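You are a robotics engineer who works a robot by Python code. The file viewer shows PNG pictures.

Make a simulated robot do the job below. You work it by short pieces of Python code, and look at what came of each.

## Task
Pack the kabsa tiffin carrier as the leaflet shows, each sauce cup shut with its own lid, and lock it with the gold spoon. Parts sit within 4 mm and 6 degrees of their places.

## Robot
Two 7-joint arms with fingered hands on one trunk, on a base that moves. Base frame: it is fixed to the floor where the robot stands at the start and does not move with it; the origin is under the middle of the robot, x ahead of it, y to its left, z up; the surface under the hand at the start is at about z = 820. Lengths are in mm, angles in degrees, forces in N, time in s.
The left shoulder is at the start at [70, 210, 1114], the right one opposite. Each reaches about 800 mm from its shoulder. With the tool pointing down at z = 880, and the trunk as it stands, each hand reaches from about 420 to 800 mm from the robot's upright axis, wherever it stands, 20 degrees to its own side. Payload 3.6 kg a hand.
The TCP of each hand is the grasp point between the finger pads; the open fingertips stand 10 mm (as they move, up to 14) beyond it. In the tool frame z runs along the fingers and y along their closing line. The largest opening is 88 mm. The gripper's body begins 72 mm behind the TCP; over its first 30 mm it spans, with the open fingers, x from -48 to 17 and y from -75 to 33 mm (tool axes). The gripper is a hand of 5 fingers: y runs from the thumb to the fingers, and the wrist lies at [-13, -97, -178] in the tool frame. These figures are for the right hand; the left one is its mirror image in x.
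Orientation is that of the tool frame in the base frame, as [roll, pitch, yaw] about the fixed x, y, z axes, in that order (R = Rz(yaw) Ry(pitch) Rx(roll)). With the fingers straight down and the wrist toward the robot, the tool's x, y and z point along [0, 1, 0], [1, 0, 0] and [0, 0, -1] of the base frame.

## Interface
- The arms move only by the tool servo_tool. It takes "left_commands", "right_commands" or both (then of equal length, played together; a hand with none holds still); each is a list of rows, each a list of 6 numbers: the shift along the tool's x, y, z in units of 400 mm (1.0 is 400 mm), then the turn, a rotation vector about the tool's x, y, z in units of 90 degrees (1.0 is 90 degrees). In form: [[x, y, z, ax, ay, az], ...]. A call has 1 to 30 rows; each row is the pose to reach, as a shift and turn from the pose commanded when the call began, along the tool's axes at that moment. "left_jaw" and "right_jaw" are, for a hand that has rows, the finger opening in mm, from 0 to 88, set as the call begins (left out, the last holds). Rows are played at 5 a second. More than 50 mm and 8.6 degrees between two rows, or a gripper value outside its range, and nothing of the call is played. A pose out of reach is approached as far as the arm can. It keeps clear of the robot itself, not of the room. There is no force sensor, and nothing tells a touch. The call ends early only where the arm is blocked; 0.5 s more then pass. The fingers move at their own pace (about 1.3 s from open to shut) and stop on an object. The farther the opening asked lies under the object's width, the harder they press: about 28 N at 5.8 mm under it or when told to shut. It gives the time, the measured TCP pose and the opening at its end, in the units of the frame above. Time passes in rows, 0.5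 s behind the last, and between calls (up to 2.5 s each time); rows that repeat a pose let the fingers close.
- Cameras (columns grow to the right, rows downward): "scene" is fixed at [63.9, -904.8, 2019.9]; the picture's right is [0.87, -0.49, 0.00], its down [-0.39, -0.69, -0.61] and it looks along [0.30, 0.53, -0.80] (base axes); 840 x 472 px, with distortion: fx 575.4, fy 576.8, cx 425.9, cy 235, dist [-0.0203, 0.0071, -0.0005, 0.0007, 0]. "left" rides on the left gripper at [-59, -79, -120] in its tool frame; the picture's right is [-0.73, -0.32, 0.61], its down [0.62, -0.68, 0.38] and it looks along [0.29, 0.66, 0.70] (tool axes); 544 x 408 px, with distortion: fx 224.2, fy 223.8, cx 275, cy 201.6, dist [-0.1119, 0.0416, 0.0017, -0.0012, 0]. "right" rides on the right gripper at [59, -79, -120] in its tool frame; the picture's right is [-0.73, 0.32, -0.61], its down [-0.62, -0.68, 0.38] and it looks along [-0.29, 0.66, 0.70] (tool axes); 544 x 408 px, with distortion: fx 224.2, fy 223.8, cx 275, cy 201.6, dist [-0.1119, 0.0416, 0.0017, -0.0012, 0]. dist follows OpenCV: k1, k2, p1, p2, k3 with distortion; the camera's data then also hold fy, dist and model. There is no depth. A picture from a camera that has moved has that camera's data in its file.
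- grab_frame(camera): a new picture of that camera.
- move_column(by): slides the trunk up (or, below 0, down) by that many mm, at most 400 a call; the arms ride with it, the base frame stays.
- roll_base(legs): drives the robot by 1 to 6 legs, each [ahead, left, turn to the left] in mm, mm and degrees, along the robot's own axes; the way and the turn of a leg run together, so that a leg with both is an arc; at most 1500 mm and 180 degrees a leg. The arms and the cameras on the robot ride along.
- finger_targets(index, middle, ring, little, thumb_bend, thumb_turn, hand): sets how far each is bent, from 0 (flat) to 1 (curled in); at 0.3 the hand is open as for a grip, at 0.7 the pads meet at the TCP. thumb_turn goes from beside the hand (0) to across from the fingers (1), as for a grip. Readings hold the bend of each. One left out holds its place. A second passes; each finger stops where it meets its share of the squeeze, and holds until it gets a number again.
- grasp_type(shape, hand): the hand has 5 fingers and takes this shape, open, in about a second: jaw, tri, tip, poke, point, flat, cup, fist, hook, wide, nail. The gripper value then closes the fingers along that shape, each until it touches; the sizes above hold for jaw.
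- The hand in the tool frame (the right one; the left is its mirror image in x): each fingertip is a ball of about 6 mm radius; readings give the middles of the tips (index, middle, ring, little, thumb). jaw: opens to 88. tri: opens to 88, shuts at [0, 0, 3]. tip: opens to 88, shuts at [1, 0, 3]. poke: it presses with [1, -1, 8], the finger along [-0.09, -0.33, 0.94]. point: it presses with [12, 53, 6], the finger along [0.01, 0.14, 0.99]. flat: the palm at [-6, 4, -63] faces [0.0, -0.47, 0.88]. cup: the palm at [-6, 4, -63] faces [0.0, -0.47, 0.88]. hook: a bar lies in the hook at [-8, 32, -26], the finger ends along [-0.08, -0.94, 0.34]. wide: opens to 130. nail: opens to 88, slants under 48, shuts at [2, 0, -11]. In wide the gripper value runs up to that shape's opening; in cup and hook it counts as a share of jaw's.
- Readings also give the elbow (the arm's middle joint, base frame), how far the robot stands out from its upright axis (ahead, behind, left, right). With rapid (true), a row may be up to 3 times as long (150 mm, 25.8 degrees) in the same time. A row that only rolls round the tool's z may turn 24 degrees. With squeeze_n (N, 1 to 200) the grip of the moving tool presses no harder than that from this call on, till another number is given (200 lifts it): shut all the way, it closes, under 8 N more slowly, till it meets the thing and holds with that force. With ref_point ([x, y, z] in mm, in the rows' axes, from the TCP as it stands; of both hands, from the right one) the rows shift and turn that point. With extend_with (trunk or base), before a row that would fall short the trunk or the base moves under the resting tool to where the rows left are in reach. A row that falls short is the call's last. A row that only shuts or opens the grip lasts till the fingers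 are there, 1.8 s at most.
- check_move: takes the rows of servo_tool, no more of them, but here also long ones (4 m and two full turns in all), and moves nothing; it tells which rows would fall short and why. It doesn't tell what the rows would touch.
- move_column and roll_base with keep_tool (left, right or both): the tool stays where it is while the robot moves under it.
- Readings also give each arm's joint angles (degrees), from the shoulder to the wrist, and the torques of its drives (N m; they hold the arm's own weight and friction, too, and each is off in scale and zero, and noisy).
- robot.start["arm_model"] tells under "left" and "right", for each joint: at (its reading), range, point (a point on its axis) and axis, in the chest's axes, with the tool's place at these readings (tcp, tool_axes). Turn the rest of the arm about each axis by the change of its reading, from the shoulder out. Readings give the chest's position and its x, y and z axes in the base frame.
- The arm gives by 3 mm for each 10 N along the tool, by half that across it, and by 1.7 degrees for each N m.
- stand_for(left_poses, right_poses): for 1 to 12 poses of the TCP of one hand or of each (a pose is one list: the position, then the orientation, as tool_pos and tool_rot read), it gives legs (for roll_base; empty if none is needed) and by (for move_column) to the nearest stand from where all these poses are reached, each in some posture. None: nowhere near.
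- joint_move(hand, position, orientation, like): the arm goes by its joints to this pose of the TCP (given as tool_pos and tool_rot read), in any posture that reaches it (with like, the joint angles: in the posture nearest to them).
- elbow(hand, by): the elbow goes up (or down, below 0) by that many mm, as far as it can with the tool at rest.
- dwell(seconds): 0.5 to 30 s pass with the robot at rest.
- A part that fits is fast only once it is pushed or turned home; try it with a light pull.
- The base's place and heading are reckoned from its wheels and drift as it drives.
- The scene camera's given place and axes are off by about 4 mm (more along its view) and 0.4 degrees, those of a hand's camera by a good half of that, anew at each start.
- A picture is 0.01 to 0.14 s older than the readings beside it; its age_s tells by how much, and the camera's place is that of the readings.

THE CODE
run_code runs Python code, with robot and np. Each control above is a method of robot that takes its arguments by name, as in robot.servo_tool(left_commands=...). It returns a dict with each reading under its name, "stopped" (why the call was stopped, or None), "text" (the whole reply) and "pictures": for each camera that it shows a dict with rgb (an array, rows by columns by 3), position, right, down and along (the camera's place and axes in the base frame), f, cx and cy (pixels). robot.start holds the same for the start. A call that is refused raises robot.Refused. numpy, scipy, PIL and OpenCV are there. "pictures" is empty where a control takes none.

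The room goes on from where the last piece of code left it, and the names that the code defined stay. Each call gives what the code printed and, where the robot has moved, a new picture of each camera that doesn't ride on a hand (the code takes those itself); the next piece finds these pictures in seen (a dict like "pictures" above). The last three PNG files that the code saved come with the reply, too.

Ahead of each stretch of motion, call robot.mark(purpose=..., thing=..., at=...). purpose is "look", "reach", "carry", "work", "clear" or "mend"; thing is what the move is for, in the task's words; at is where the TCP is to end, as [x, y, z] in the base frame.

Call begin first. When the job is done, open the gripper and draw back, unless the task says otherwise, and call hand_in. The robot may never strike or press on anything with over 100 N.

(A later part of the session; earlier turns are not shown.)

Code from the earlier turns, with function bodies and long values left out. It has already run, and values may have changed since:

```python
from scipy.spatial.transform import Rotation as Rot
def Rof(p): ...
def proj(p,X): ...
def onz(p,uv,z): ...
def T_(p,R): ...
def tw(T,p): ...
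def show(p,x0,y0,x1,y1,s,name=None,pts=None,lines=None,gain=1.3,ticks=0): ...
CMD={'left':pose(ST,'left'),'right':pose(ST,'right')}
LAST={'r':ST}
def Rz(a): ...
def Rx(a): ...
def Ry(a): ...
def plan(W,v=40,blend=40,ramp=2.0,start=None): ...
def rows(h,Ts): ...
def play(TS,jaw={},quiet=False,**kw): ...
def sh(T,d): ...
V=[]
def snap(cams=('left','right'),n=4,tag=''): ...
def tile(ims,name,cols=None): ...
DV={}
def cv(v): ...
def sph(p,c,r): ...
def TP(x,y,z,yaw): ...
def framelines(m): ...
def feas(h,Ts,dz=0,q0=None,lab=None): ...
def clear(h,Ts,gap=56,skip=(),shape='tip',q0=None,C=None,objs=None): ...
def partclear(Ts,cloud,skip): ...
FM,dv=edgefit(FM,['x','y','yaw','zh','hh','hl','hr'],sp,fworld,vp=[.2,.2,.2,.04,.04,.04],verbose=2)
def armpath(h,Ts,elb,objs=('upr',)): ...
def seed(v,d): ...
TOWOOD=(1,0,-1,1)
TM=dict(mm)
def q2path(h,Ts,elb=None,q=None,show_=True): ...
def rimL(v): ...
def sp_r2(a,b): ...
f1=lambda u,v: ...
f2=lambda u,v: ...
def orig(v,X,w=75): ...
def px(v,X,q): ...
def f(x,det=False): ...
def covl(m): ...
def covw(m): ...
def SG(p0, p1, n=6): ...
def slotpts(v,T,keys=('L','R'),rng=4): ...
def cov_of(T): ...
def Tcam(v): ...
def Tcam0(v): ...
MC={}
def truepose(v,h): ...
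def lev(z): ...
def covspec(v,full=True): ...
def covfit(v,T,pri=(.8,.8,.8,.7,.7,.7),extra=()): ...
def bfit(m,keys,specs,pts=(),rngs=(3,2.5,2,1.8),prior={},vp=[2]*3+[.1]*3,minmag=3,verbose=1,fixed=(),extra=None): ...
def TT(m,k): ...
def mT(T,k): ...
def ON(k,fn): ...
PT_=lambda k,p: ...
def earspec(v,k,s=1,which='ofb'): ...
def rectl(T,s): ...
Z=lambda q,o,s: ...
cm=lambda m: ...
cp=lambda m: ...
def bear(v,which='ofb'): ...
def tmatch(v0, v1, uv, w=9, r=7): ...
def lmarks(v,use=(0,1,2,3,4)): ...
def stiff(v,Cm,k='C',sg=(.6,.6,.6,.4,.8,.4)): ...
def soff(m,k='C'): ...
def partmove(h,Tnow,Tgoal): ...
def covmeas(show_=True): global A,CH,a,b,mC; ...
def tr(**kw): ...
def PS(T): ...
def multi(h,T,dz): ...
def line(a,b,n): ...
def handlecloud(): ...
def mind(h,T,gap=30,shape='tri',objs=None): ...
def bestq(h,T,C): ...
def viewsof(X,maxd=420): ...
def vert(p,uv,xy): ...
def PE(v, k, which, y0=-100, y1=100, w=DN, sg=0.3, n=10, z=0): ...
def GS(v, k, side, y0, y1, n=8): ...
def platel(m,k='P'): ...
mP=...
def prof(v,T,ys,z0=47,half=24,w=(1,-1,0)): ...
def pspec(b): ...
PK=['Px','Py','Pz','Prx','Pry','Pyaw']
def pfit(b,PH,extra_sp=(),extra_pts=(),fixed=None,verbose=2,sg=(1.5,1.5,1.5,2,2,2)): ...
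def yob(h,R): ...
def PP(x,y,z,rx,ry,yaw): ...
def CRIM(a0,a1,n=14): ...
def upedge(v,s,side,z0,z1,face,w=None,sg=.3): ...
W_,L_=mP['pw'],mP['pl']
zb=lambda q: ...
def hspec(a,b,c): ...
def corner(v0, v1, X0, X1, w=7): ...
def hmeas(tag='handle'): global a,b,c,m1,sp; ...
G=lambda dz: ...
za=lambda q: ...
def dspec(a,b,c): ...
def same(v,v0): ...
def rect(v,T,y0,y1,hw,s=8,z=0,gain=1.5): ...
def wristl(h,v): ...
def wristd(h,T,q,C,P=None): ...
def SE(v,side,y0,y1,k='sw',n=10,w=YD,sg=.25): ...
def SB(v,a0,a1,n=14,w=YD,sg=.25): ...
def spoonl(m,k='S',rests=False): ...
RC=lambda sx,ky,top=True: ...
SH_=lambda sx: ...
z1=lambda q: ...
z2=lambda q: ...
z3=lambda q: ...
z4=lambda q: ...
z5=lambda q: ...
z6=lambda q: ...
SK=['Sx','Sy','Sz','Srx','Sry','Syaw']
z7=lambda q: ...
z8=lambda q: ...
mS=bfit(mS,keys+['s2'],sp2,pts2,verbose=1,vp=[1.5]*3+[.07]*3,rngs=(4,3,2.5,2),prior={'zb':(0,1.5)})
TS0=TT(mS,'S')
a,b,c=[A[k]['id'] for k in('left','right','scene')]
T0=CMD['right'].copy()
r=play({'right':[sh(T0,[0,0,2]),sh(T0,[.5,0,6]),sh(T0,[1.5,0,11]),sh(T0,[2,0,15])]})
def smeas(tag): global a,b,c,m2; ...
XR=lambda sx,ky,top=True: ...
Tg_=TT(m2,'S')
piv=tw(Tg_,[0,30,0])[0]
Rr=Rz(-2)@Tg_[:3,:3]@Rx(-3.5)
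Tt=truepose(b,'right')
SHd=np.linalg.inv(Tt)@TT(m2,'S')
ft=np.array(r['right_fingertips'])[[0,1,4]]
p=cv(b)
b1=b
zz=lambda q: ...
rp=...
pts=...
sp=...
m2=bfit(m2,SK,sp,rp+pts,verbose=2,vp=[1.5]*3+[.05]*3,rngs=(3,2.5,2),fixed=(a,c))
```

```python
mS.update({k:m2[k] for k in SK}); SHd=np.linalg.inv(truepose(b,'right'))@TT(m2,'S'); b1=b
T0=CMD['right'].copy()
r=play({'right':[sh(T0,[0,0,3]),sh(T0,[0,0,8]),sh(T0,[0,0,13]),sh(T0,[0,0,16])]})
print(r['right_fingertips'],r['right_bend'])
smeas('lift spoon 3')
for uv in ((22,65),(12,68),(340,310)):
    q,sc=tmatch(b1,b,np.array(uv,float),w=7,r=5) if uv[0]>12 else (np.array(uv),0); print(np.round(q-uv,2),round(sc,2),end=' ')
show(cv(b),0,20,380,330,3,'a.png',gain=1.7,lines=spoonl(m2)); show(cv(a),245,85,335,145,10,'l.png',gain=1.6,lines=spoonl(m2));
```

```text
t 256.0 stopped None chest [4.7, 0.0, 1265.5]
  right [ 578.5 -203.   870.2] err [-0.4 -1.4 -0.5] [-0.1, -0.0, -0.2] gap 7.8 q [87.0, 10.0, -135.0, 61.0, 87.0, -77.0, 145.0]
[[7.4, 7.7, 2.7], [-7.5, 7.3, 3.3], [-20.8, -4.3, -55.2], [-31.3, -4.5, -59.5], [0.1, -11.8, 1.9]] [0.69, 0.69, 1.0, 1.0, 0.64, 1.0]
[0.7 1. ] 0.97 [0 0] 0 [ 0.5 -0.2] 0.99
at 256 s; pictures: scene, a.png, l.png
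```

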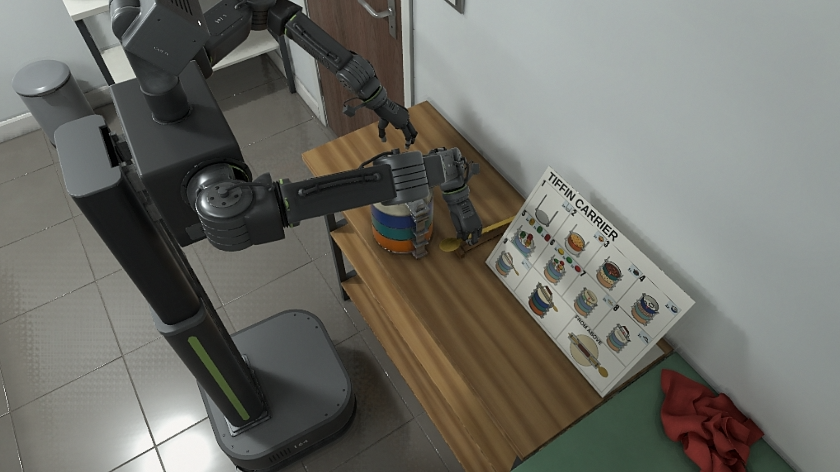

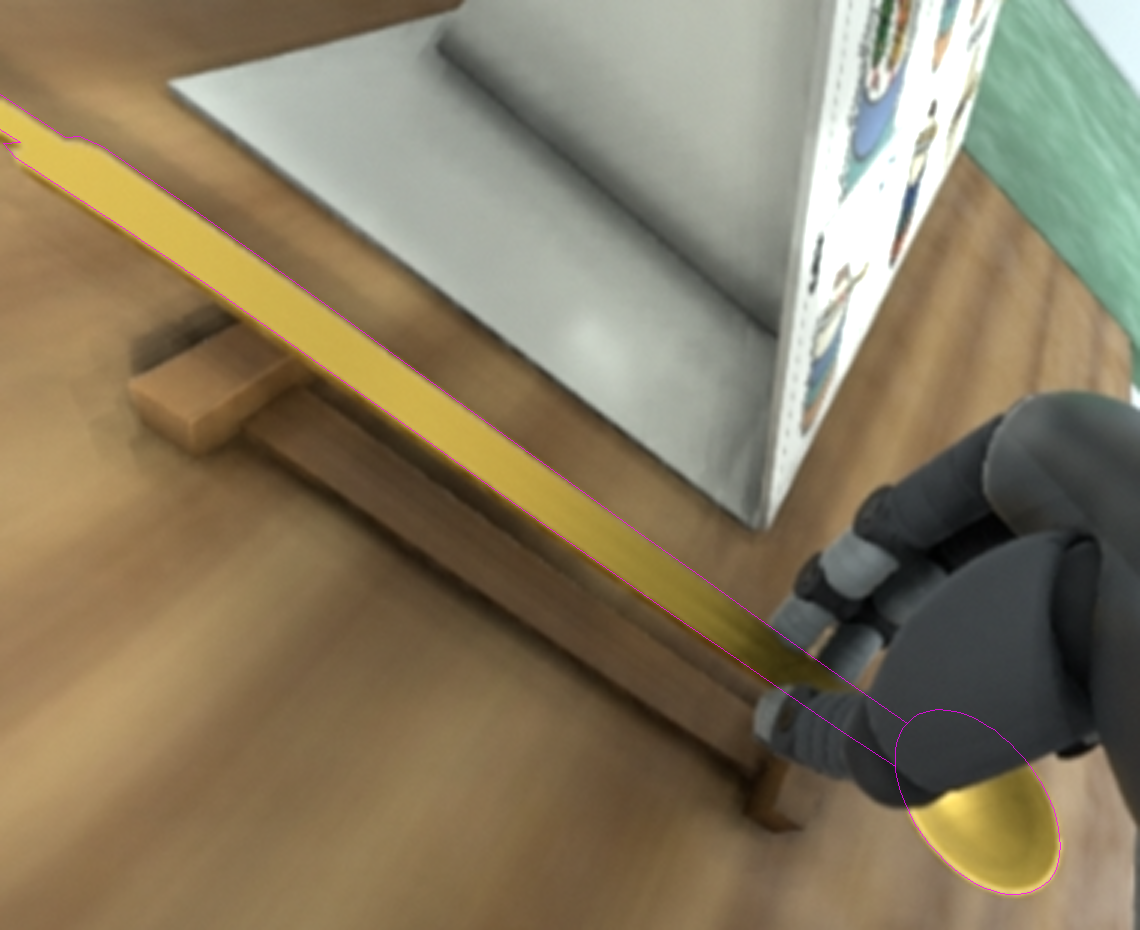

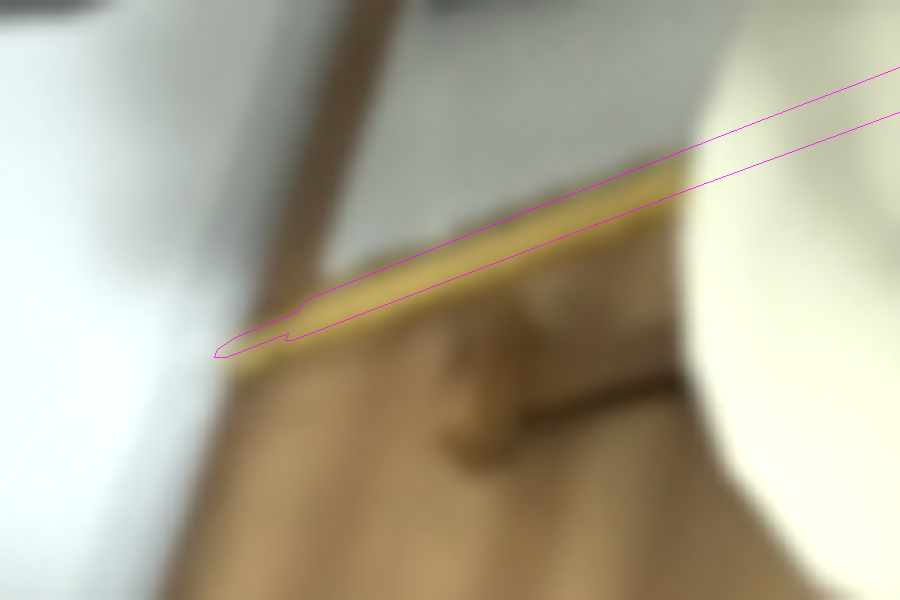

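```python
sp=[SE(b,1,48,190,n=30),SE(b,-1,48,190,n=24),SB(b,195,290),SB(c,170,380,20),SE(c,1,80,150,n=14),SE(c,-1,80,150,n=14)]
def shpts(b,b1,m_old):
    o=[]
    for sx,w in((1,6),):
        u0=proj(cv(b1),SH_(sx)(m_old))[0]; q,sc=tmatch(b1,b,u0,w=w,r=6); o.append((b,SH_(sx),q,.4)); 
    return o
m2=bfit(m2,SK,sp,shpts(b,b1,mS),verbose=2,vp=[1.5]*3+[.05]*3,rngs=(3,2.5,2),fixed=(a,c),extra=stiff(b,SHd,'S',(.5,.5,.5,1,1,1)))
mS.update({k:m2[k] for k in SK}); SHd=np.linalg.inv(truepose(b,'right'))@TT(m2,'S'); bS=b
SC=np.concatenate([l for l in spoonl(dict(mS,**mT(np.eye(4),'S')))]); SC=np.r_[SC,SC-[0,0,3.2]]
TF=TP(FM['x'],FM['y'],0,FM['yaw']); FACE=-FM['d']-FM['t']
def SP(tipy,z,x=0,pitch=0,yaw=0):
    # spoon pose whose tip (top face) is at (x,tipy,z) in the frame's axes
    R=Rz(yaw)@Rx(pitch); return TF@T_(np.array([x,tipy,z])-R@[0,mS['ye'],0],R)
M=np.linalg.inv(SHd); HOV=SP(FACE-18,1008.5)
Ws=[PP(556,-210,945,-4,2,-85),PP(522,-275,1003,-1,1,-60),PP(484,-380,1016,0,0,-24),HOV]
PR=plan({'right':[w@M for w in Ws]},v=32,blend=[40,50,40,0])['right']; print(len(PR),np.round(PR[-1][:3,3]),yob('right',PR[-1][:3,:3]))
partclear([T@SHd for T in PR],SC,()); clear('right',PR,20,shape='tri')
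ins=[SP(FACE+d,1002.6)@M for d in (0,40,80,120,160,178)]
q2path('right',PR+ins); armpath('right',PR+ins,1185,('upr','cover','handle')); print(feas('right',PR[::3]+ins,149,q0=np.array(LAST['r']['right_joint angles'])))
clear('right',ins,12,shape='tri')
print(robot.check_move(right_commands=rows('right',PR+ins[:2]))['text'][:60])
```

```text
{'Sx': '549.95~0.75', 'Sy': '-201.78~0.81', 'Sz': '870.96~1.24', 'Srx': '-5.28~0.15', 'Sry': '2.89~0.69', 'Syaw': '-89.75~0.12'}
0:v237:30:0.12 1:v237:24:0.04 2:v237:14:-0.08 3:v239:19:-0.12 4:v239:14:-0.08 5:v239:14:0.01
p0:v237:[-0.1, 0.3]
237 [-0.0, 0.0, 0.0] [-1.1 -0.6 -0.8]
20 [ 473. -376. 1010.] [2.  5.4 2.4]
28:orange 34:teal 37:wall 44:wall 49:leaf 52:leaf 57:leaf 63:leaf 70:leaf 78:leaf 87:leaf 98:leaf 97:handle 83:handle 66:handle 48:handle 27:handle 11:handle 12:handle 12:handle
right 21:palm/cover . . . . . . . . . . . . . . . . . . .
10/m3 12/m3 15/m2 19/m3 22/m6 26/m8 30/m6 34/m4 38/m2 43/m0 50/m0 57/m0 63/m0 69/m0 74/m0 78/m0 82/m0 85/m0 87/m0 87/m0 85/m0 79/m2 73/m6 66/m10 59/m14 56/m14 end [109, 56, -132, 130, 36, -53, 97]
right 1185 33 44 57 62 65 74 88 104 120 134 148 164 182 200 214 226 238 249 258 261 243 213 186 164 147 140
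0:m5 1:m6 2:m7 3:m10 4:m17 5:m25 6:m28 7:m27 8:m22 9:m18 10:m16 11:m15 12:m14
right . . . . 15:index/handle 0:index/handle
every row is in reach
right fingertips at the last pose, as
at 256 s; pictures: scene
```

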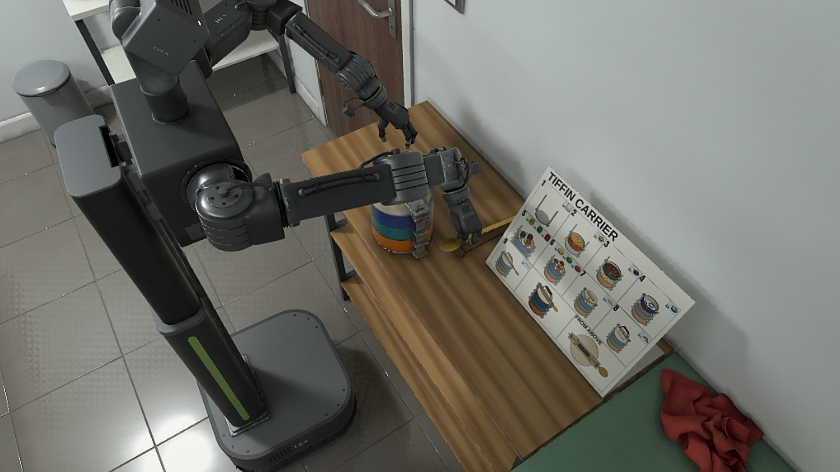

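```python
HOV=SP(FACE-17,1011)
Ws=[PP(556,-210,945,-4,2,-85),PP(522,-277,1003,-1,1,-60),PP(484,-384,1018,0,0,-24),HOV]
PR=plan({'right':[w@M for w in Ws]},v=28,blend=[40,50,40,0],ramp=3)['right']; print(len(PR)); partclear([T@SHd for T in PR],SC,())
robot.mark(purpose='carry',thing='gold spoon',at=[float(x) for x in PR[-1][:3,3]])
r=play({'right':PR}); print(r['right_fingertips'],r['right_elbow'])
smeas('spoon hover'); seed(b,[0,1.5,0]); m2={**TM,**mS,**mT(truepose(b,'right')@SHd,'S')}
mPf=dict(mP,**mT(TP(FM['x'],FM['y'],998,FM['yaw']),'P'))
show(cv(b),0,0,544,408,2,'r.png',gain=1.4,lines=spoonl(m2)+framelines(FM)[1:]+platel(mPf)); show(cv(c),390,180,510,330,7,'s.png',gain=1.4,lines=spoonl(m2));
```

```text
24
26:orange 34:orange 33:teal 37:wall 44:wall 48:leaf 50:leaf 54:leaf 58:leaf 64:leaf 69:leaf 76:leaf 84:leaf 94:leaf 103:handle 94:handle 80:handle 65:handle 50:handle 31:handle 16:handle 13:handle 13:handle 13:handle
t 262.1 stopped None chest [3.4, -1.2, 1263.3]
  right [ 472.7 -375.3 1012.1] err [-0.2 -0.1 -0.2] [0.11, 0.01, -0.09] gap 7.9 q [110.0, 89.0, -125.0, 117.0, 64.0, -40.0, 40.0]
[[7.0, 8.6, 2.8], [-7.6, 6.5, 2.0], [-20.8, -4.3, -55.2], [-31.3, -4.5, -59.5], [1.3, -12.1, 2.1]] [102.4, -518.8, 1255.4]
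at 262 s; pictures: scene, r.png, s.png
```

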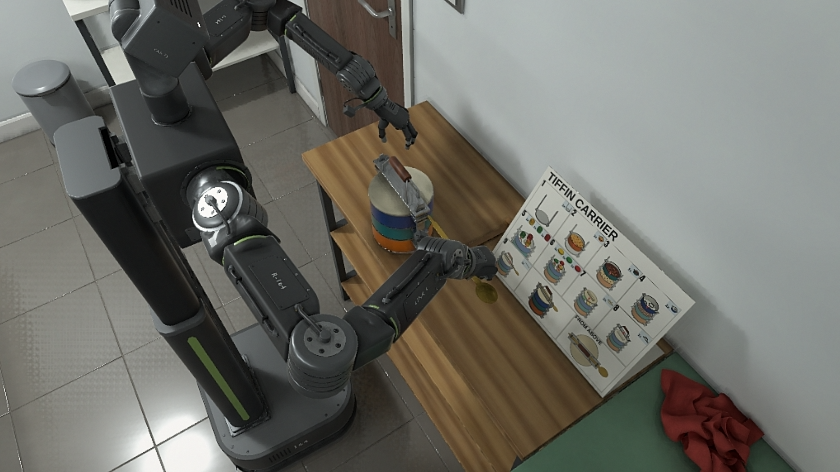

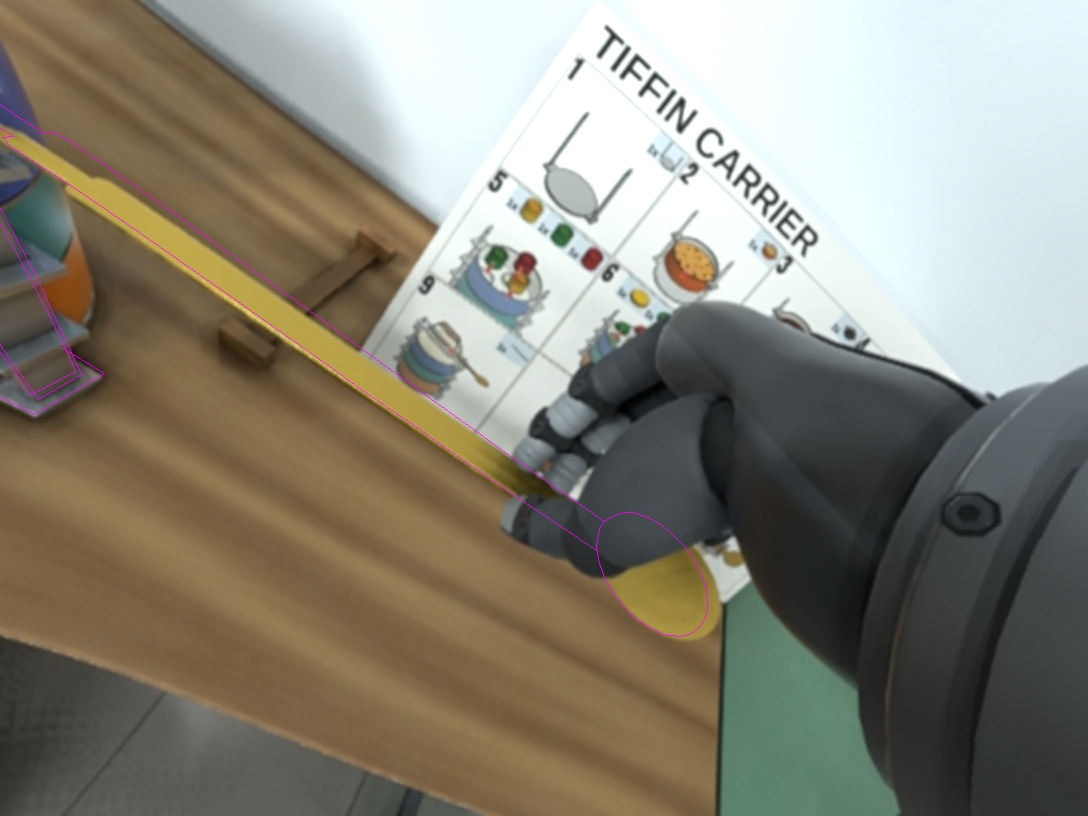

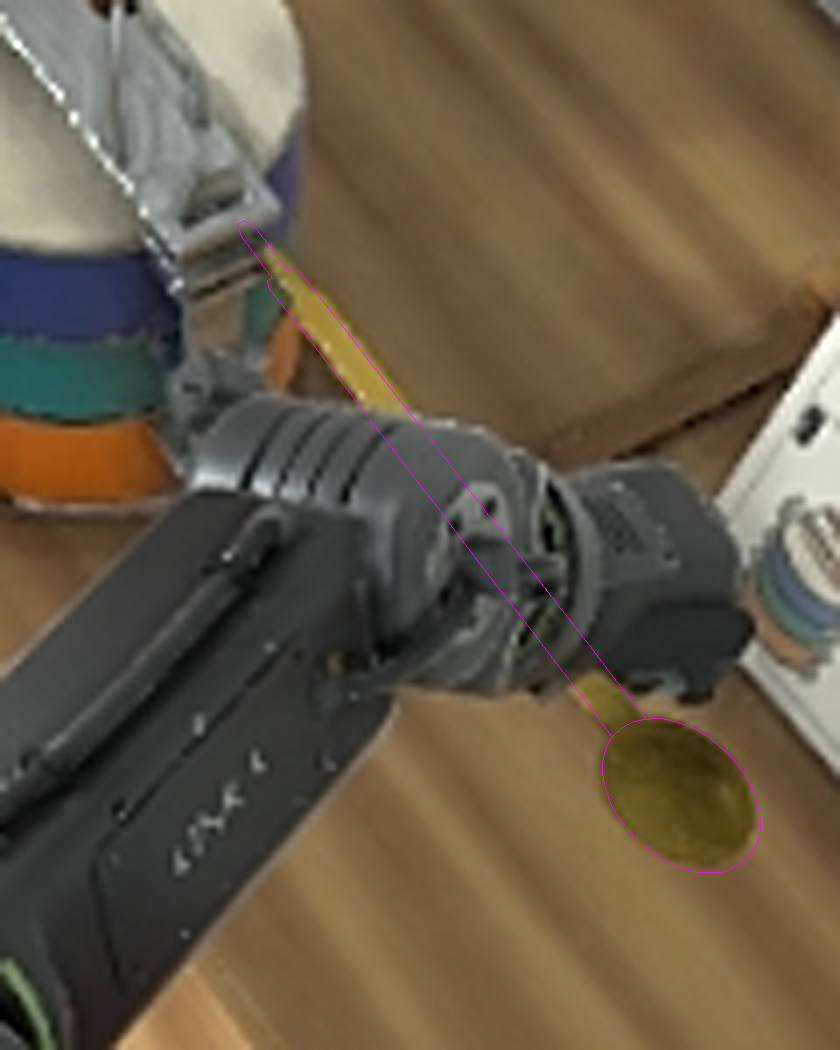

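```python
print(a,b,c,V[b]['rd']['time'])
tile([show(cv(b),0,40,100,220,6,gain=1.8),show(cv(b),240,210,380,330,6,gain=1.8)],'a.png'); show(cv(c),400,195,460,250,16,'s.png',gain=1.5);
```

```text
241 240 242 262.1
at 262 s; pictures: a.png, s.png
```

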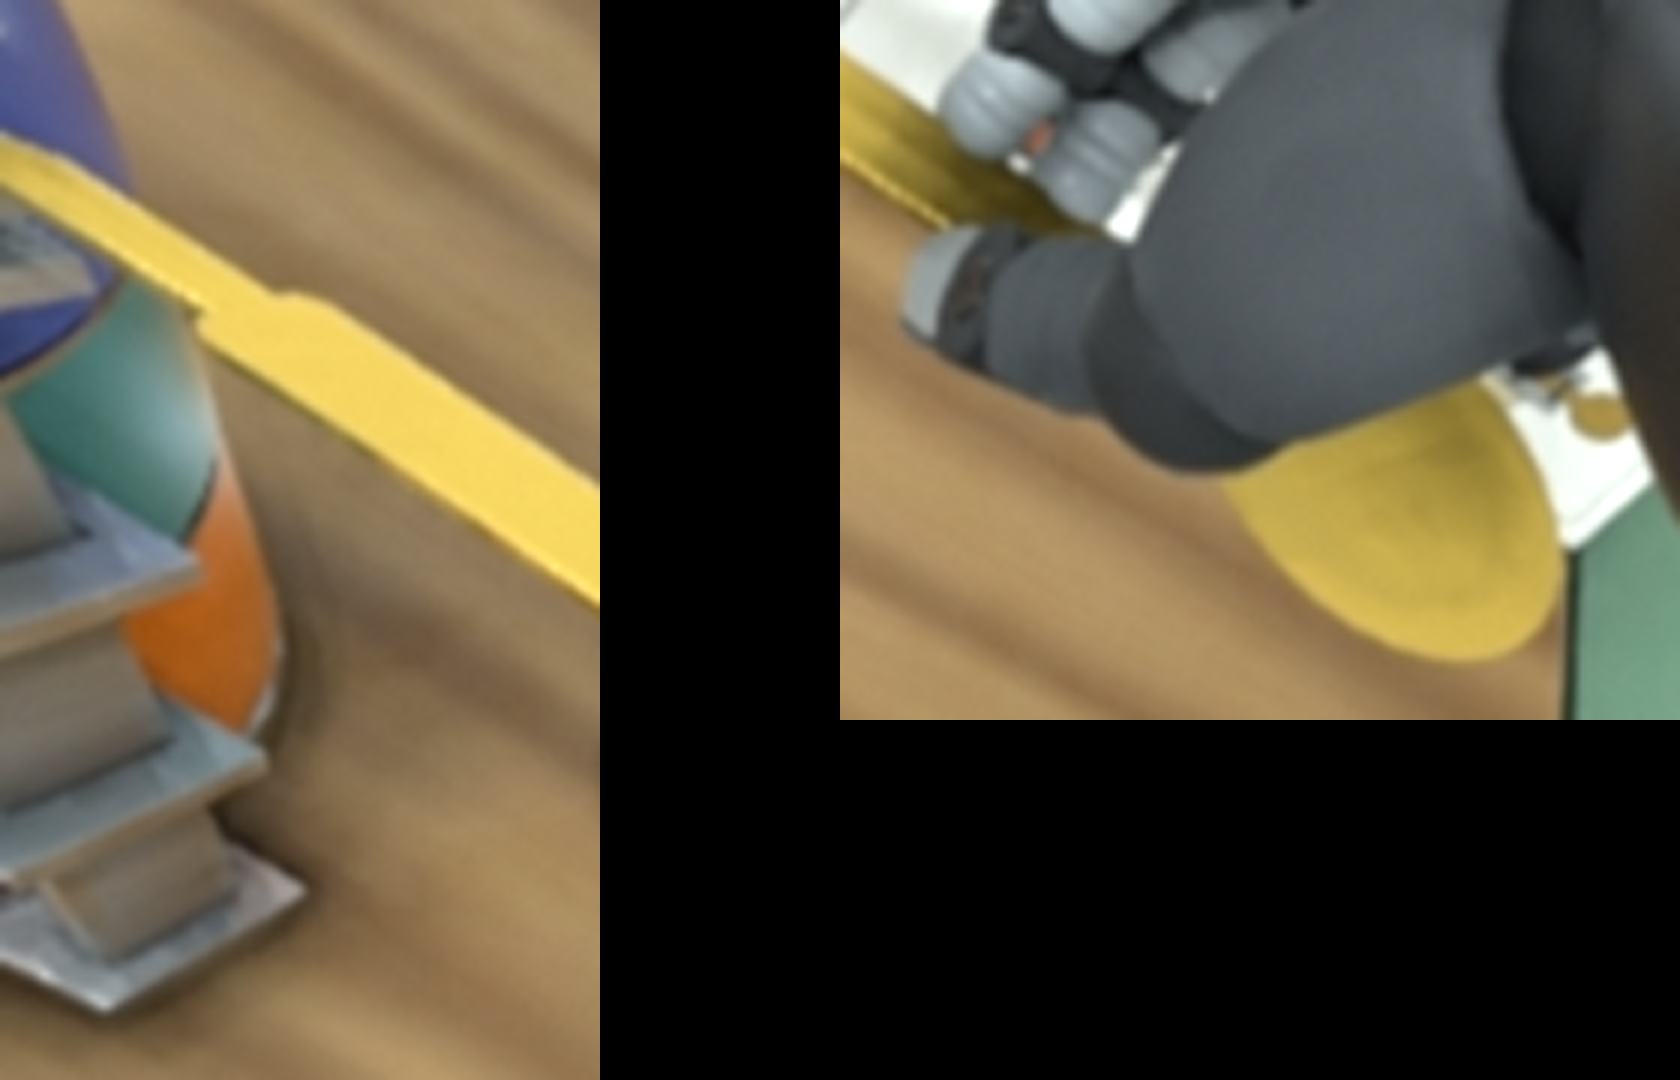

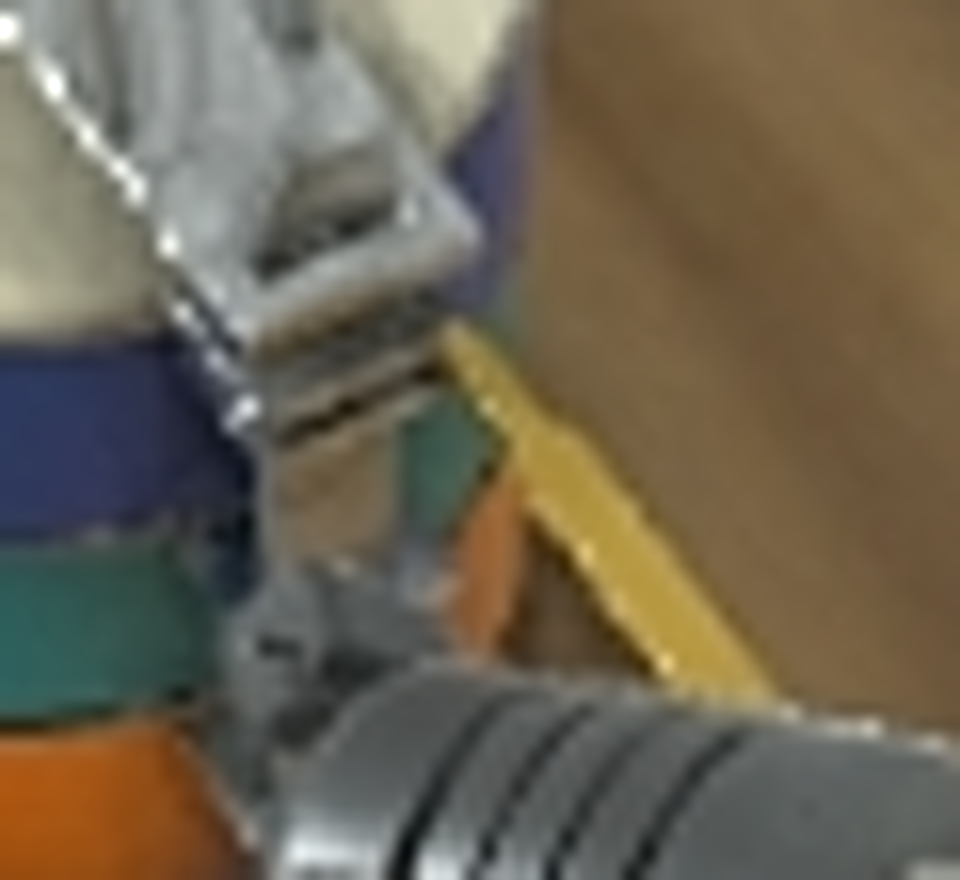

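```python
zz=lambda q:Z(q,(0,40),6); zc=lambda q:Z(q,(400,195),16)
FP=lambda p:(lambda m,X=tw(TF,p)[0]:X)
anch=[(b,FP([FM['fw'],-FM['fo'],FM['zf']]),zz((310,888)),.5),(b,FP([-FM['fw'],-FM['fo'],FM['zf']]),zz((108,1014)),.5),(b,FP([16.9,-103.6,874.4]),zz((268,760)),.8),(b,FP([16.9,-103.6,919.6]),zz((203,563)),.8)]
pts=[(b,SH_(1),zz((277,294)),.5),(b,SH_(-1),zz((206,313)),.5),(c,PT_('S',lambda m:[0,m['ye'],0]),zc((447,322)),.4)]
Tg_=TT(m2,'S'); piv=tw(Tg_,[0,30,0])[0]; Rr=Rz(-2)@Tg_[:3,:3]@Rx(-4.5); m2.update(mT(T_(piv-Rr@[0,30,0],Rr),'S'))
def gripc(b,P0,sg=(.8,1.,.8)):
    def f(m,pp):
        p=pp[b]; Tt=T_(p['position'],Rof(p).T)@np.linalg.inv(MC['right']); return (tw(np.linalg.inv(Tt)@TT(m,'S'),[0,30,-1.6])[0]-P0)/np.array(sg)
    return f
P0=tw(SHd,[0,30,-1.6])[0]; print(P0)
YB=(1,1,-2,-1)
sp=[SE(b,1,120,190,n=16),SE(b,1,50,100,n=12,w=YB),SE(b,-1,48,190,n=24,w=(-1,2,-1,-1)),SE(b,1,203,216,'tw',6),SE(b,-1,203,216,'tw',6),SB(b,195,290,w=(0,1,-1,-1)),SB(c,130,410,24,w=(0,1,-1,-1)),SE(c,1,163,192,n=10),SE(c,-1,163,192,n=10)]
m2=bfit(m2,SK,[],anch+pts,verbose=0,vp=[1.5]*3+[.05]*3,rngs=(2,),fixed=(c,),extra=gripc(b,P0),prior={'Sry':(0,3)})
m2=bfit(m2,SK,sp,anch+pts,verbose=2,vp=[1.5]*3+[.05]*3,rngs=(4,3,2.5,2),fixed=(c,),extra=gripc(b,P0))
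def tipF(m): 
    D=np.linalg.inv(TF)@TT(m,'S'); t=tw(D,[[0,m['ye'],0],[0,30,0]]); return f"tip x {t[0,0]:.1f} to face {t[0,1]-FACE:.1f} ztop {t[0,2]:.1f} | grip x {t[1,0]:.1f} ztop {t[1,2]:.1f} | pitch {m['Srx']:.2f} roll {m['Sry']:.1f} yaw {m['Syaw']-FM['yaw']:.2f}"
print(tipF(m2)); Tt=truepose(b,'right'); SH1=np.linalg.inv(Tt)@TT(m2,'S'); print(tw(SH1,[0,30,-1.6]),np.degrees(Rot.from_matrix(SHd[:3,:3].T@SH1[:3,:3]).as_rotvec()))
ft=np.array(r['right_fingertips'])[[0,1,4]]; print('tips in spoon frame',np.round(tw(np.linalg.inv(SH1),ft),2).tolist())
tile([show(cv(b),0,40,100,220,5,gain=1.8,lines=spoonl(m2)+framelines(FM)[1:]),show(cv(b),240,210,380,330,6,gain=1.8,lines=spoonl(m2)+[sph(cv(b),x,6) for x in tw(Tt,ft)])],'a.png'); show(cv(c),400,195,505,310,9,'s.png',gain=1.5,lines=spoonl(m2)+platel(mPf));
```

```text
[ 0.5 -2.3  2.8]
{'Sx': '470.41~0.54', 'Sy': '-403.61~0.70', 'Sz': '1012.31~1.18', 'Srx': '-4.79~0.18', 'Sry': '-3.09~0.94', 'Syaw': '-0.48~0.13'}
0:v240:16:-0.07 1:v240:12:0.30 2:v240:24:-0.06 3:v240:6:-0.20 4:v240:5:-0.10 5:v240:14:0.23 6:v242:13:0.02 7:v242:10:0.02 8:v242:10:-0.03
p0:v240:[0.3, -0.4] p1:v240:[-1.1, -0.8] p2:v240:[0.9, -1.2] p3:v240:[0.3, 0.8] p4:v240:[-0.4, 0.2] p5:v240:[0.1, -0.1] p6:v242:[-0.1, 0.1]
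240 [0.01, -0.0, 0.04] [0.5 1.7 0.5]
tip x 8.3 to face -17.1 ztop 993.6 | grip x 0.1 ztop 1009.8 | pitch -4.79 roll -3.1 yaw -2.16
[[ 0.1 -2.   3.8]] [-4.8 -3.  -2.1]
tips in spoon frame [[10.39, 37.03, 0.5], [8.86, 22.45, -1.3], [-10.07, 30.46, 0.37]]
at 262 s; pictures: a.png, s.png
```

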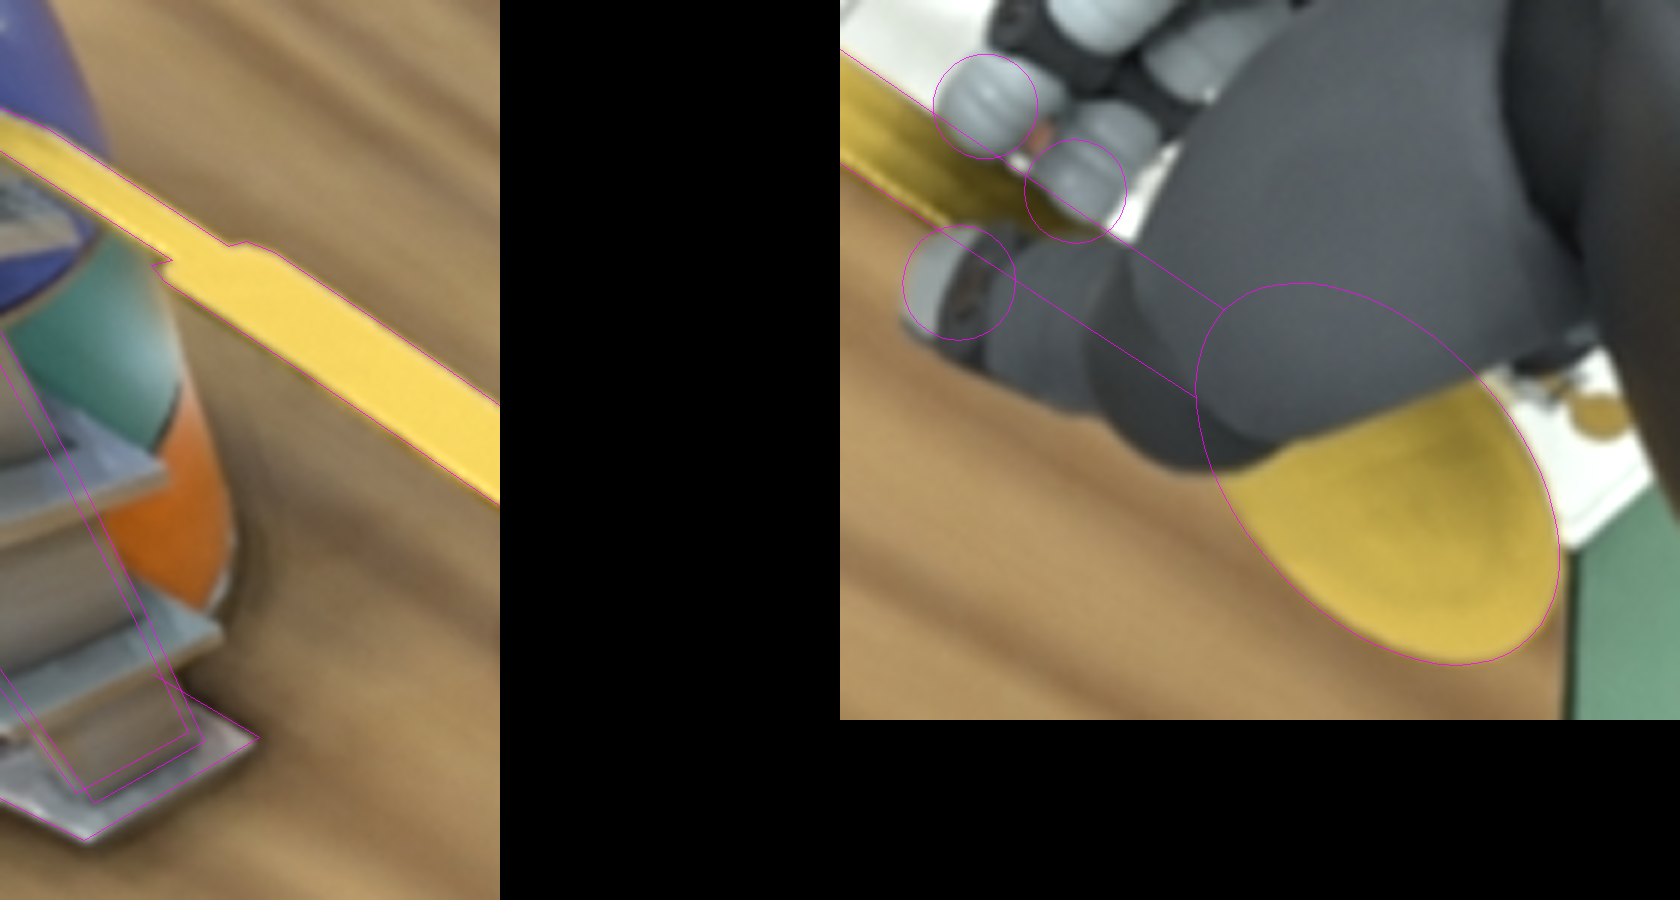

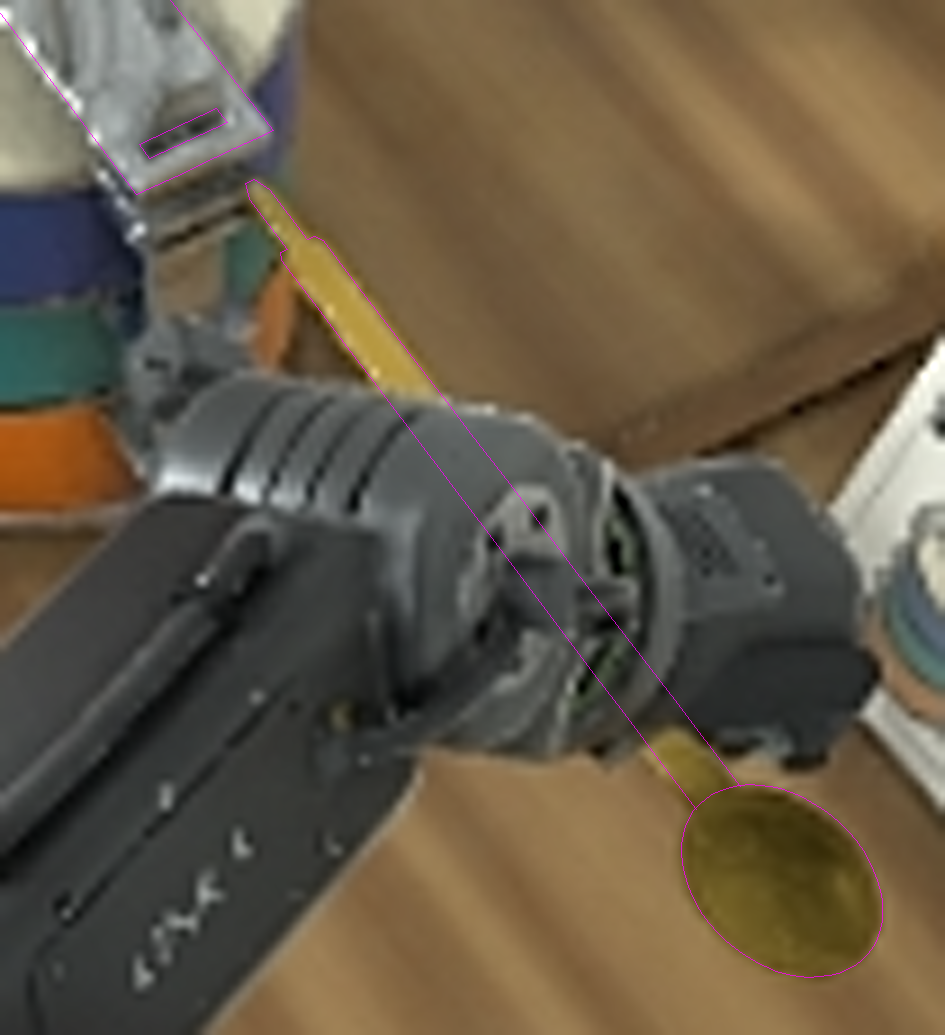

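```python
mS.update({k:m2[k] for k in SK}); SHd=SH1; bS=b; P0=tw(SHd,[0,30,-1.6])[0]
Tn=TT(mS,'S'); MM=np.linalg.inv(Tn)@CMD['right']
Ws=[SP(FACE-16.5,999,5.5,-2.9,-1.4)@T_([0,0,0],Ry(-2)),SP(FACE-14,1006.5,2,-.4,-.5)@T_([0,0,0],Ry(-.7)),SP(FACE-8,1007,0,.5,0),SP(FACE-4.5,1004.5,0,.3,0)]
PR=[w@MM for w in Ws]; print([np.round(T[:3,3],1).tolist() for T in [CMD['right']]+PR]); q2path('right',PR)
robot.mark(purpose='carry',thing='gold spoon',at=[float(x) for x in PR[-1][:3,3]])
r=play({'right':PR}); print(r['right_fingertips'],r['right_elbow'])
smeas('spoon at ledge'); print(tipF(m2))
tile([show(cv(b),0,30,130,230,5,gain=1.8,lines=spoonl(m2)+framelines(FM)[1:]+platel(mPf)),show(cv(b),240,210,380,330,6,gain=1.8,lines=spoonl(m2))],'a.png'); show(cv(c),400,190,460,245,16,'s.png',gain=1.5);
```

```text
[[472.9, -375.2, 1012.3], [473.6, -375.2, 1011.2], [473.1, -373.1, 1010.1], [472.7, -367.1, 1007.5], [472.6, -363.6, 1005.7]]
88/m22 87/m22 86/m22 86/m21 end [109, 86, -126, 112, 76, -37, 32]
t 263.3 stopped None chest [3.6, -1.2, 1263.3]
  right [ 472.8 -364.5 1005.1] err [ 0.2 -0.9 -0.6] [-0.12, 0.1, -0.06] gap 7.8 q [108.0, 87.0, -125.0, 113.0, 76.0, -37.0, 31.0]
[[7.0, 8.6, 2.8], [-7.6, 6.5, 2.0], [-20.8, -4.3, -55.2], [-31.3, -4.5, -59.5], [0.8, -11.3, 2.7]] [114.3, -515.4, 1258.3]
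tip x -0.2 to face -3.7 ztop 1004.7 | grip x 0.3 ztop 1003.3 | pitch 0.39 roll 0.1 yaw 0.14
at 263 s; pictures: scene, a.png, s.png
```

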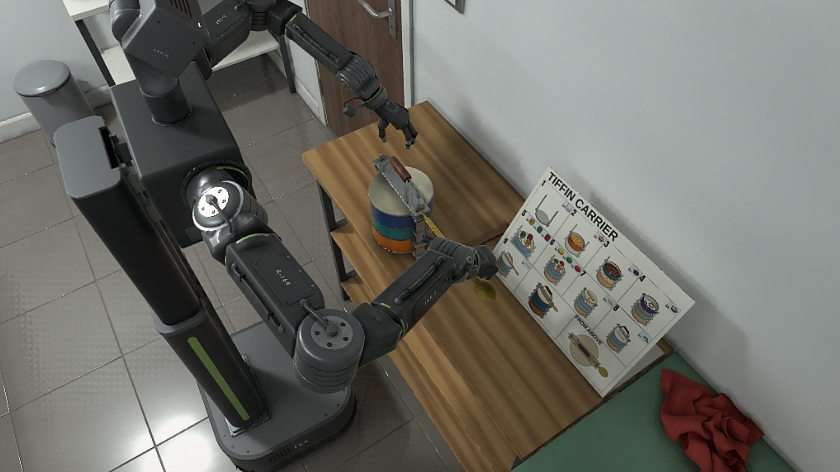

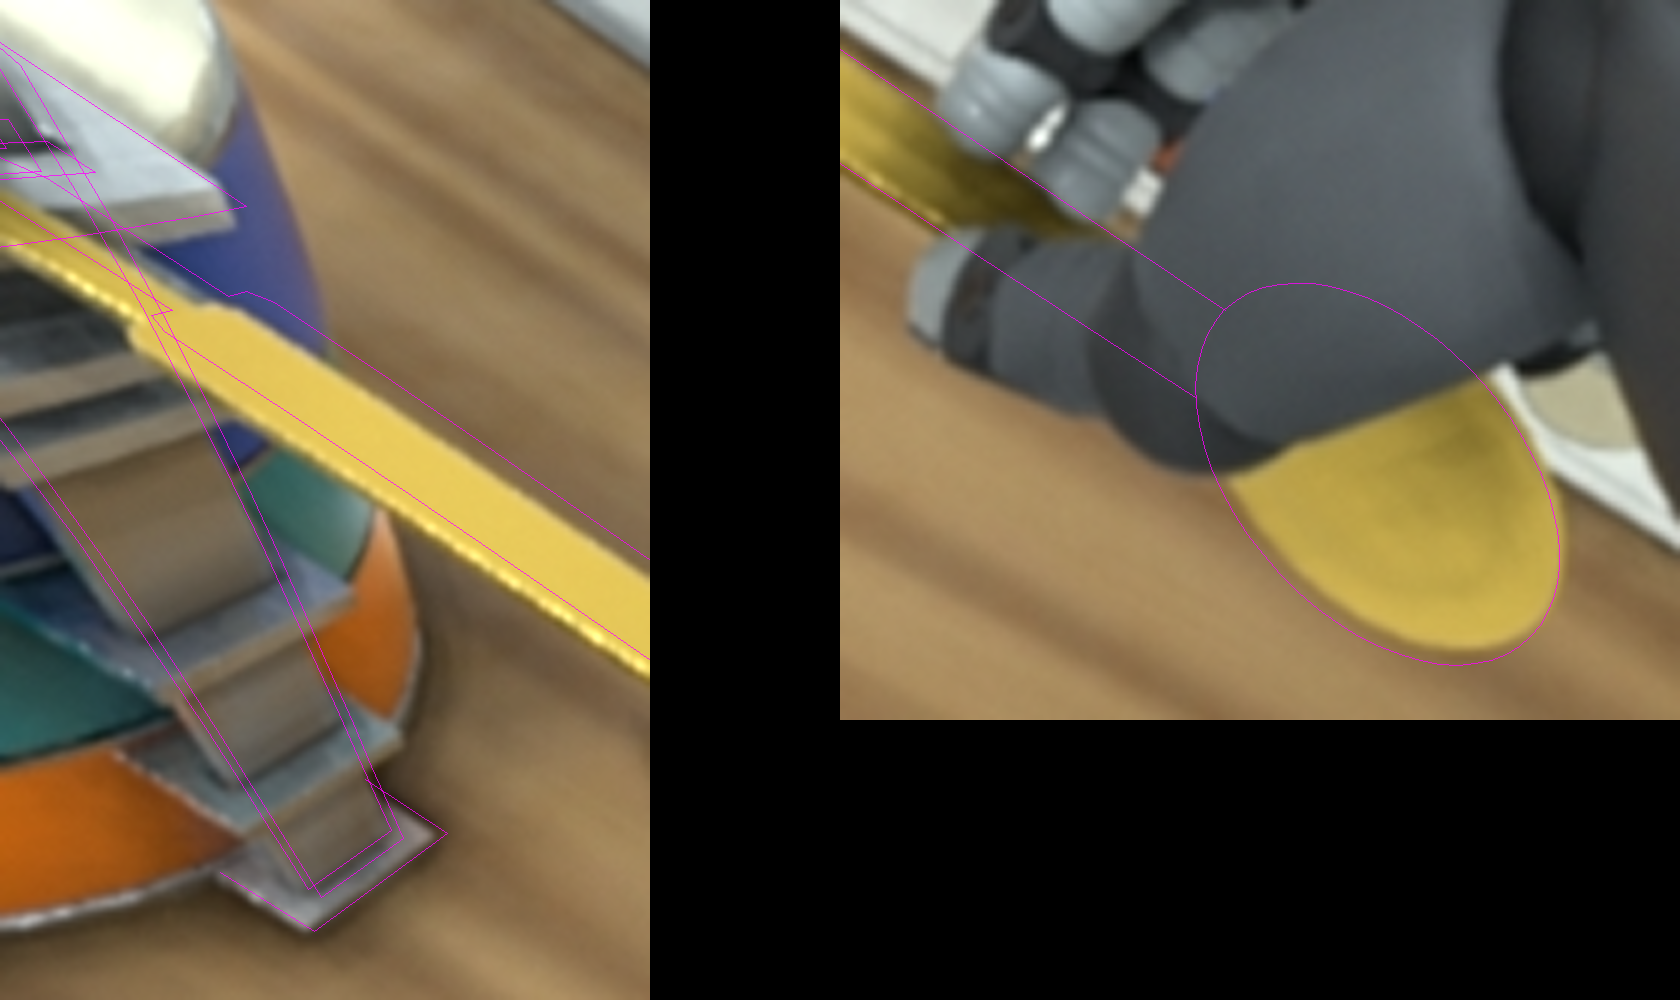

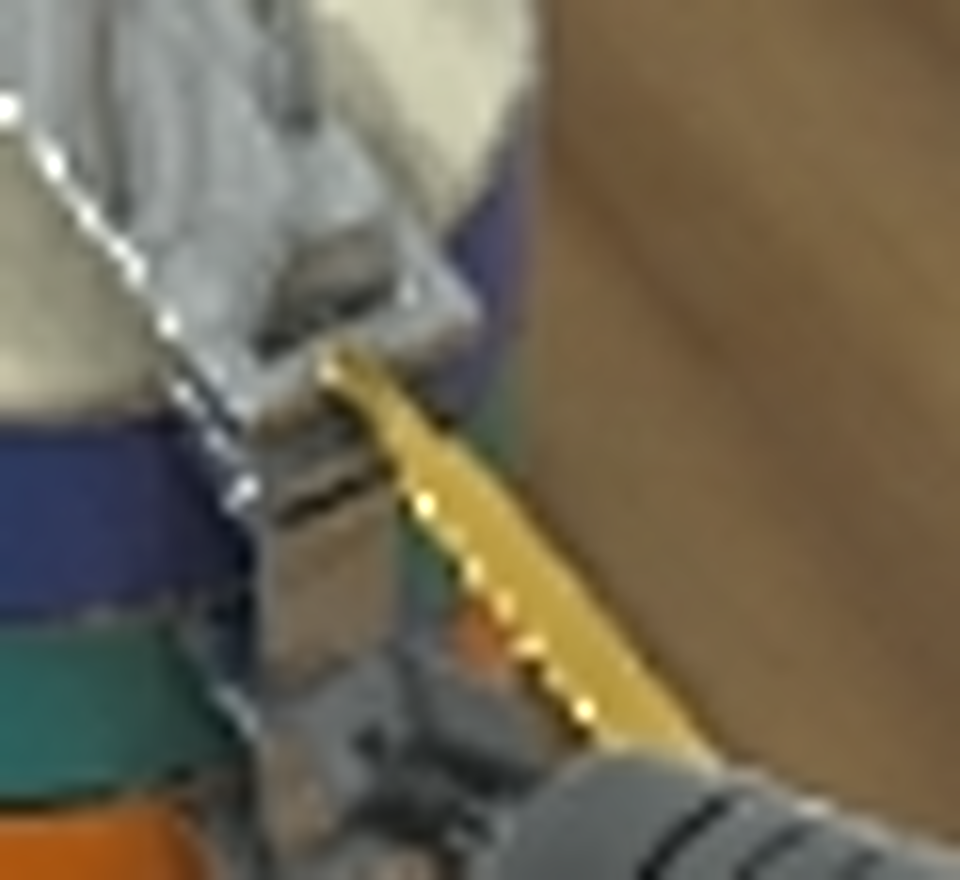

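```python
zz=lambda q:Z(q,(0,30),5); zc=lambda q:Z(q,(400,190),16)
anch=[(b,FP([FM['fw'],-FM['fo'],FM['zf']]),zz((437,832)),.5),(b,FP([-FM['fw'],-FM['fo'],FM['zf']]),zz((308,930)),.5),(b,FP([16.9,-103.6,874.4]),zz((403,735)),.8),(b,FP([16.9,-103.6,919.6]),zz((355,593)),.8),(b,FP([-16.9,-103.6,874.4]),zz((245,832)),.8),(b,FP([-16.9,-103.6,919.6]),zz((160,688)),.8),
      (b,PT_('P',[W_,-L_,0]),zz((227,180)),.5),(b,PT_('P',[11.5,-94.85,0]),zz((72,151)),.6),(c,PT_('P',[W_,-L_,0]),zc((480,315)),.4),(c,PT_('P',[-W_,-L_,0]),zc((246,424)),.4)]
pts=[(b,SH_(1),zz((188,310)),.5),(b,SH_(-1),zz((133,318)),.7),(c,PT_('S',lambda m:[0,m['ye'],0]),zc((329,352)),.4)]
m2.update({k:mPf[k] for k in PK+['pw','pl','pt','gz','gr']})
Tg_=TT(m2,'S'); piv=tw(Tg_,[0,30,0])[0]; Rr=Rz(1.5)@Tg_[:3,:3]; m2.update(mT(T_(piv-Rr@[0,30,0],Rr),'S'))
sp=[SE(b,1,120,185,n=16),SE(b,1,50,100,n=12,w=YB),SE(b,-1,48,185,n=24,w=(-1,2,-1,-1)),SE(b,1,203,216,'tw',6,w=YB),SB(b,195,290,w=(0,1,-1,-1)),SB(c,130,410,24,w=(0,1,-1,-1)),SE(c,1,155,192,n=10,w=YB),SE(c,-1,155,192,n=10,w=YB),
    (b,ON('P',SG([6,-L_,0],[18,-L_,0])),TOWOOD,.3),(b,ON('P',SG([W_,-100,0],[W_,-88,0])),None,.3)]
pr={'Px':(FM['x'],.7),'Py':(FM['y'],.5),'Pz':(998.3,1),'Pyaw':(FM['yaw'],.4)}
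m2=bfit(m2,SK+list(pr),[],anch+pts,verbose=0,vp=[1.5]*3+[.05]*3,rngs=(2,),fixed=(c,),extra=gripc(b,P0),prior={'Sry':(0,3),**pr})
m2=bfit(m2,SK+list(pr),sp,anch+pts,verbose=2,vp=[1.5]*3+[.05]*3,rngs=(4,3,2.5,2),fixed=(c,),extra=gripc(b,P0),prior=pr)
print(tipF(m2)); Tt=truepose(b,'right'); SH1=np.linalg.inv(Tt)@TT(m2,'S'); print(tw(SH1,[0,30,-1.6]),np.degrees(Rot.from_matrix(SHd[:3,:3].T@SH1[:3,:3]).as_rotvec()))
ft=np.array(r['right_fingertips'])[[0,1,4]]; print('tips in spoon frame',np.round(tw(np.linalg.inv(SH1),ft),2).tolist())
tile([show(cv(b),0,30,70,130,10,gain=1.8),show(cv(b),0,30,70,130,10,gain=1.8,lines=spoonl(m2)+framelines(FM)[1:]+platel(m2))],'a.png'); show(cv(c),400,195,450,235,20,'s.png',gain=1.5,lines=spoonl(m2)+platel(m2)+framelines(FM)[1:]);
```

```text
{'Sx': '473.35~0.46', 'Sy': '-392.92~0.63', 'Sz': '1001.96~0.96', 'Srx': '0.45~0.19', 'Sry': '0.31~0.99', 'Syaw': '3.31~0.13', 'Px': '461.70~0.49', 'Py': '-68.76~0.44', 'Pz': '998.36~0.56', 'Pyaw': '1.72~0.30'}
0:v243:16:-0.05 1:v243:12:0.16 2:v243:24:-0.12 3:v243:6:-0.15 4:v243:14:0.03 5:v245:14:-0.03 6:v245:10:0.02 7:v245:8:-0.29 8:v243:6:0.21 9:v243:6:0.19
p0:v243:[0.2, -0.5] p1:v243:[-0.9, -0.6] p2:v243:[0.8, -1.1] p3:v243:[0.4, -0.0] p4:v243:[1.2, -0.6] p5:v243:[-0.3, 1.1] p6:v243:[-0.8, 1.3] p7:v243:[-1.3, -0.4] p8:v245:[0.4, -0.2] p9:v245:[-0.1, 0.0] p10:v243:[0.5, -1.2] p11:v243:[-0.3, 0.2] p12:v245:[-0.1, -0.7]
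243 [0.02, 0.01, 0.0] [ 1.2  0.2 -0.7]
tip x -4.3 to face -5.6 ztop 1003.7 | grip x 1.3 ztop 1002.2 | pitch 0.45 roll 0.3 yaw 1.64
[[-0.1 -1.9  3.5]] [0.1 0.2 1.5]
tips in spoon frame [[10.37, 37.06, 0.32], [8.47, 22.52, -1.46], [-9.45, 30.64, -0.58]]
at 263 s; pictures: a.png, s.png
```

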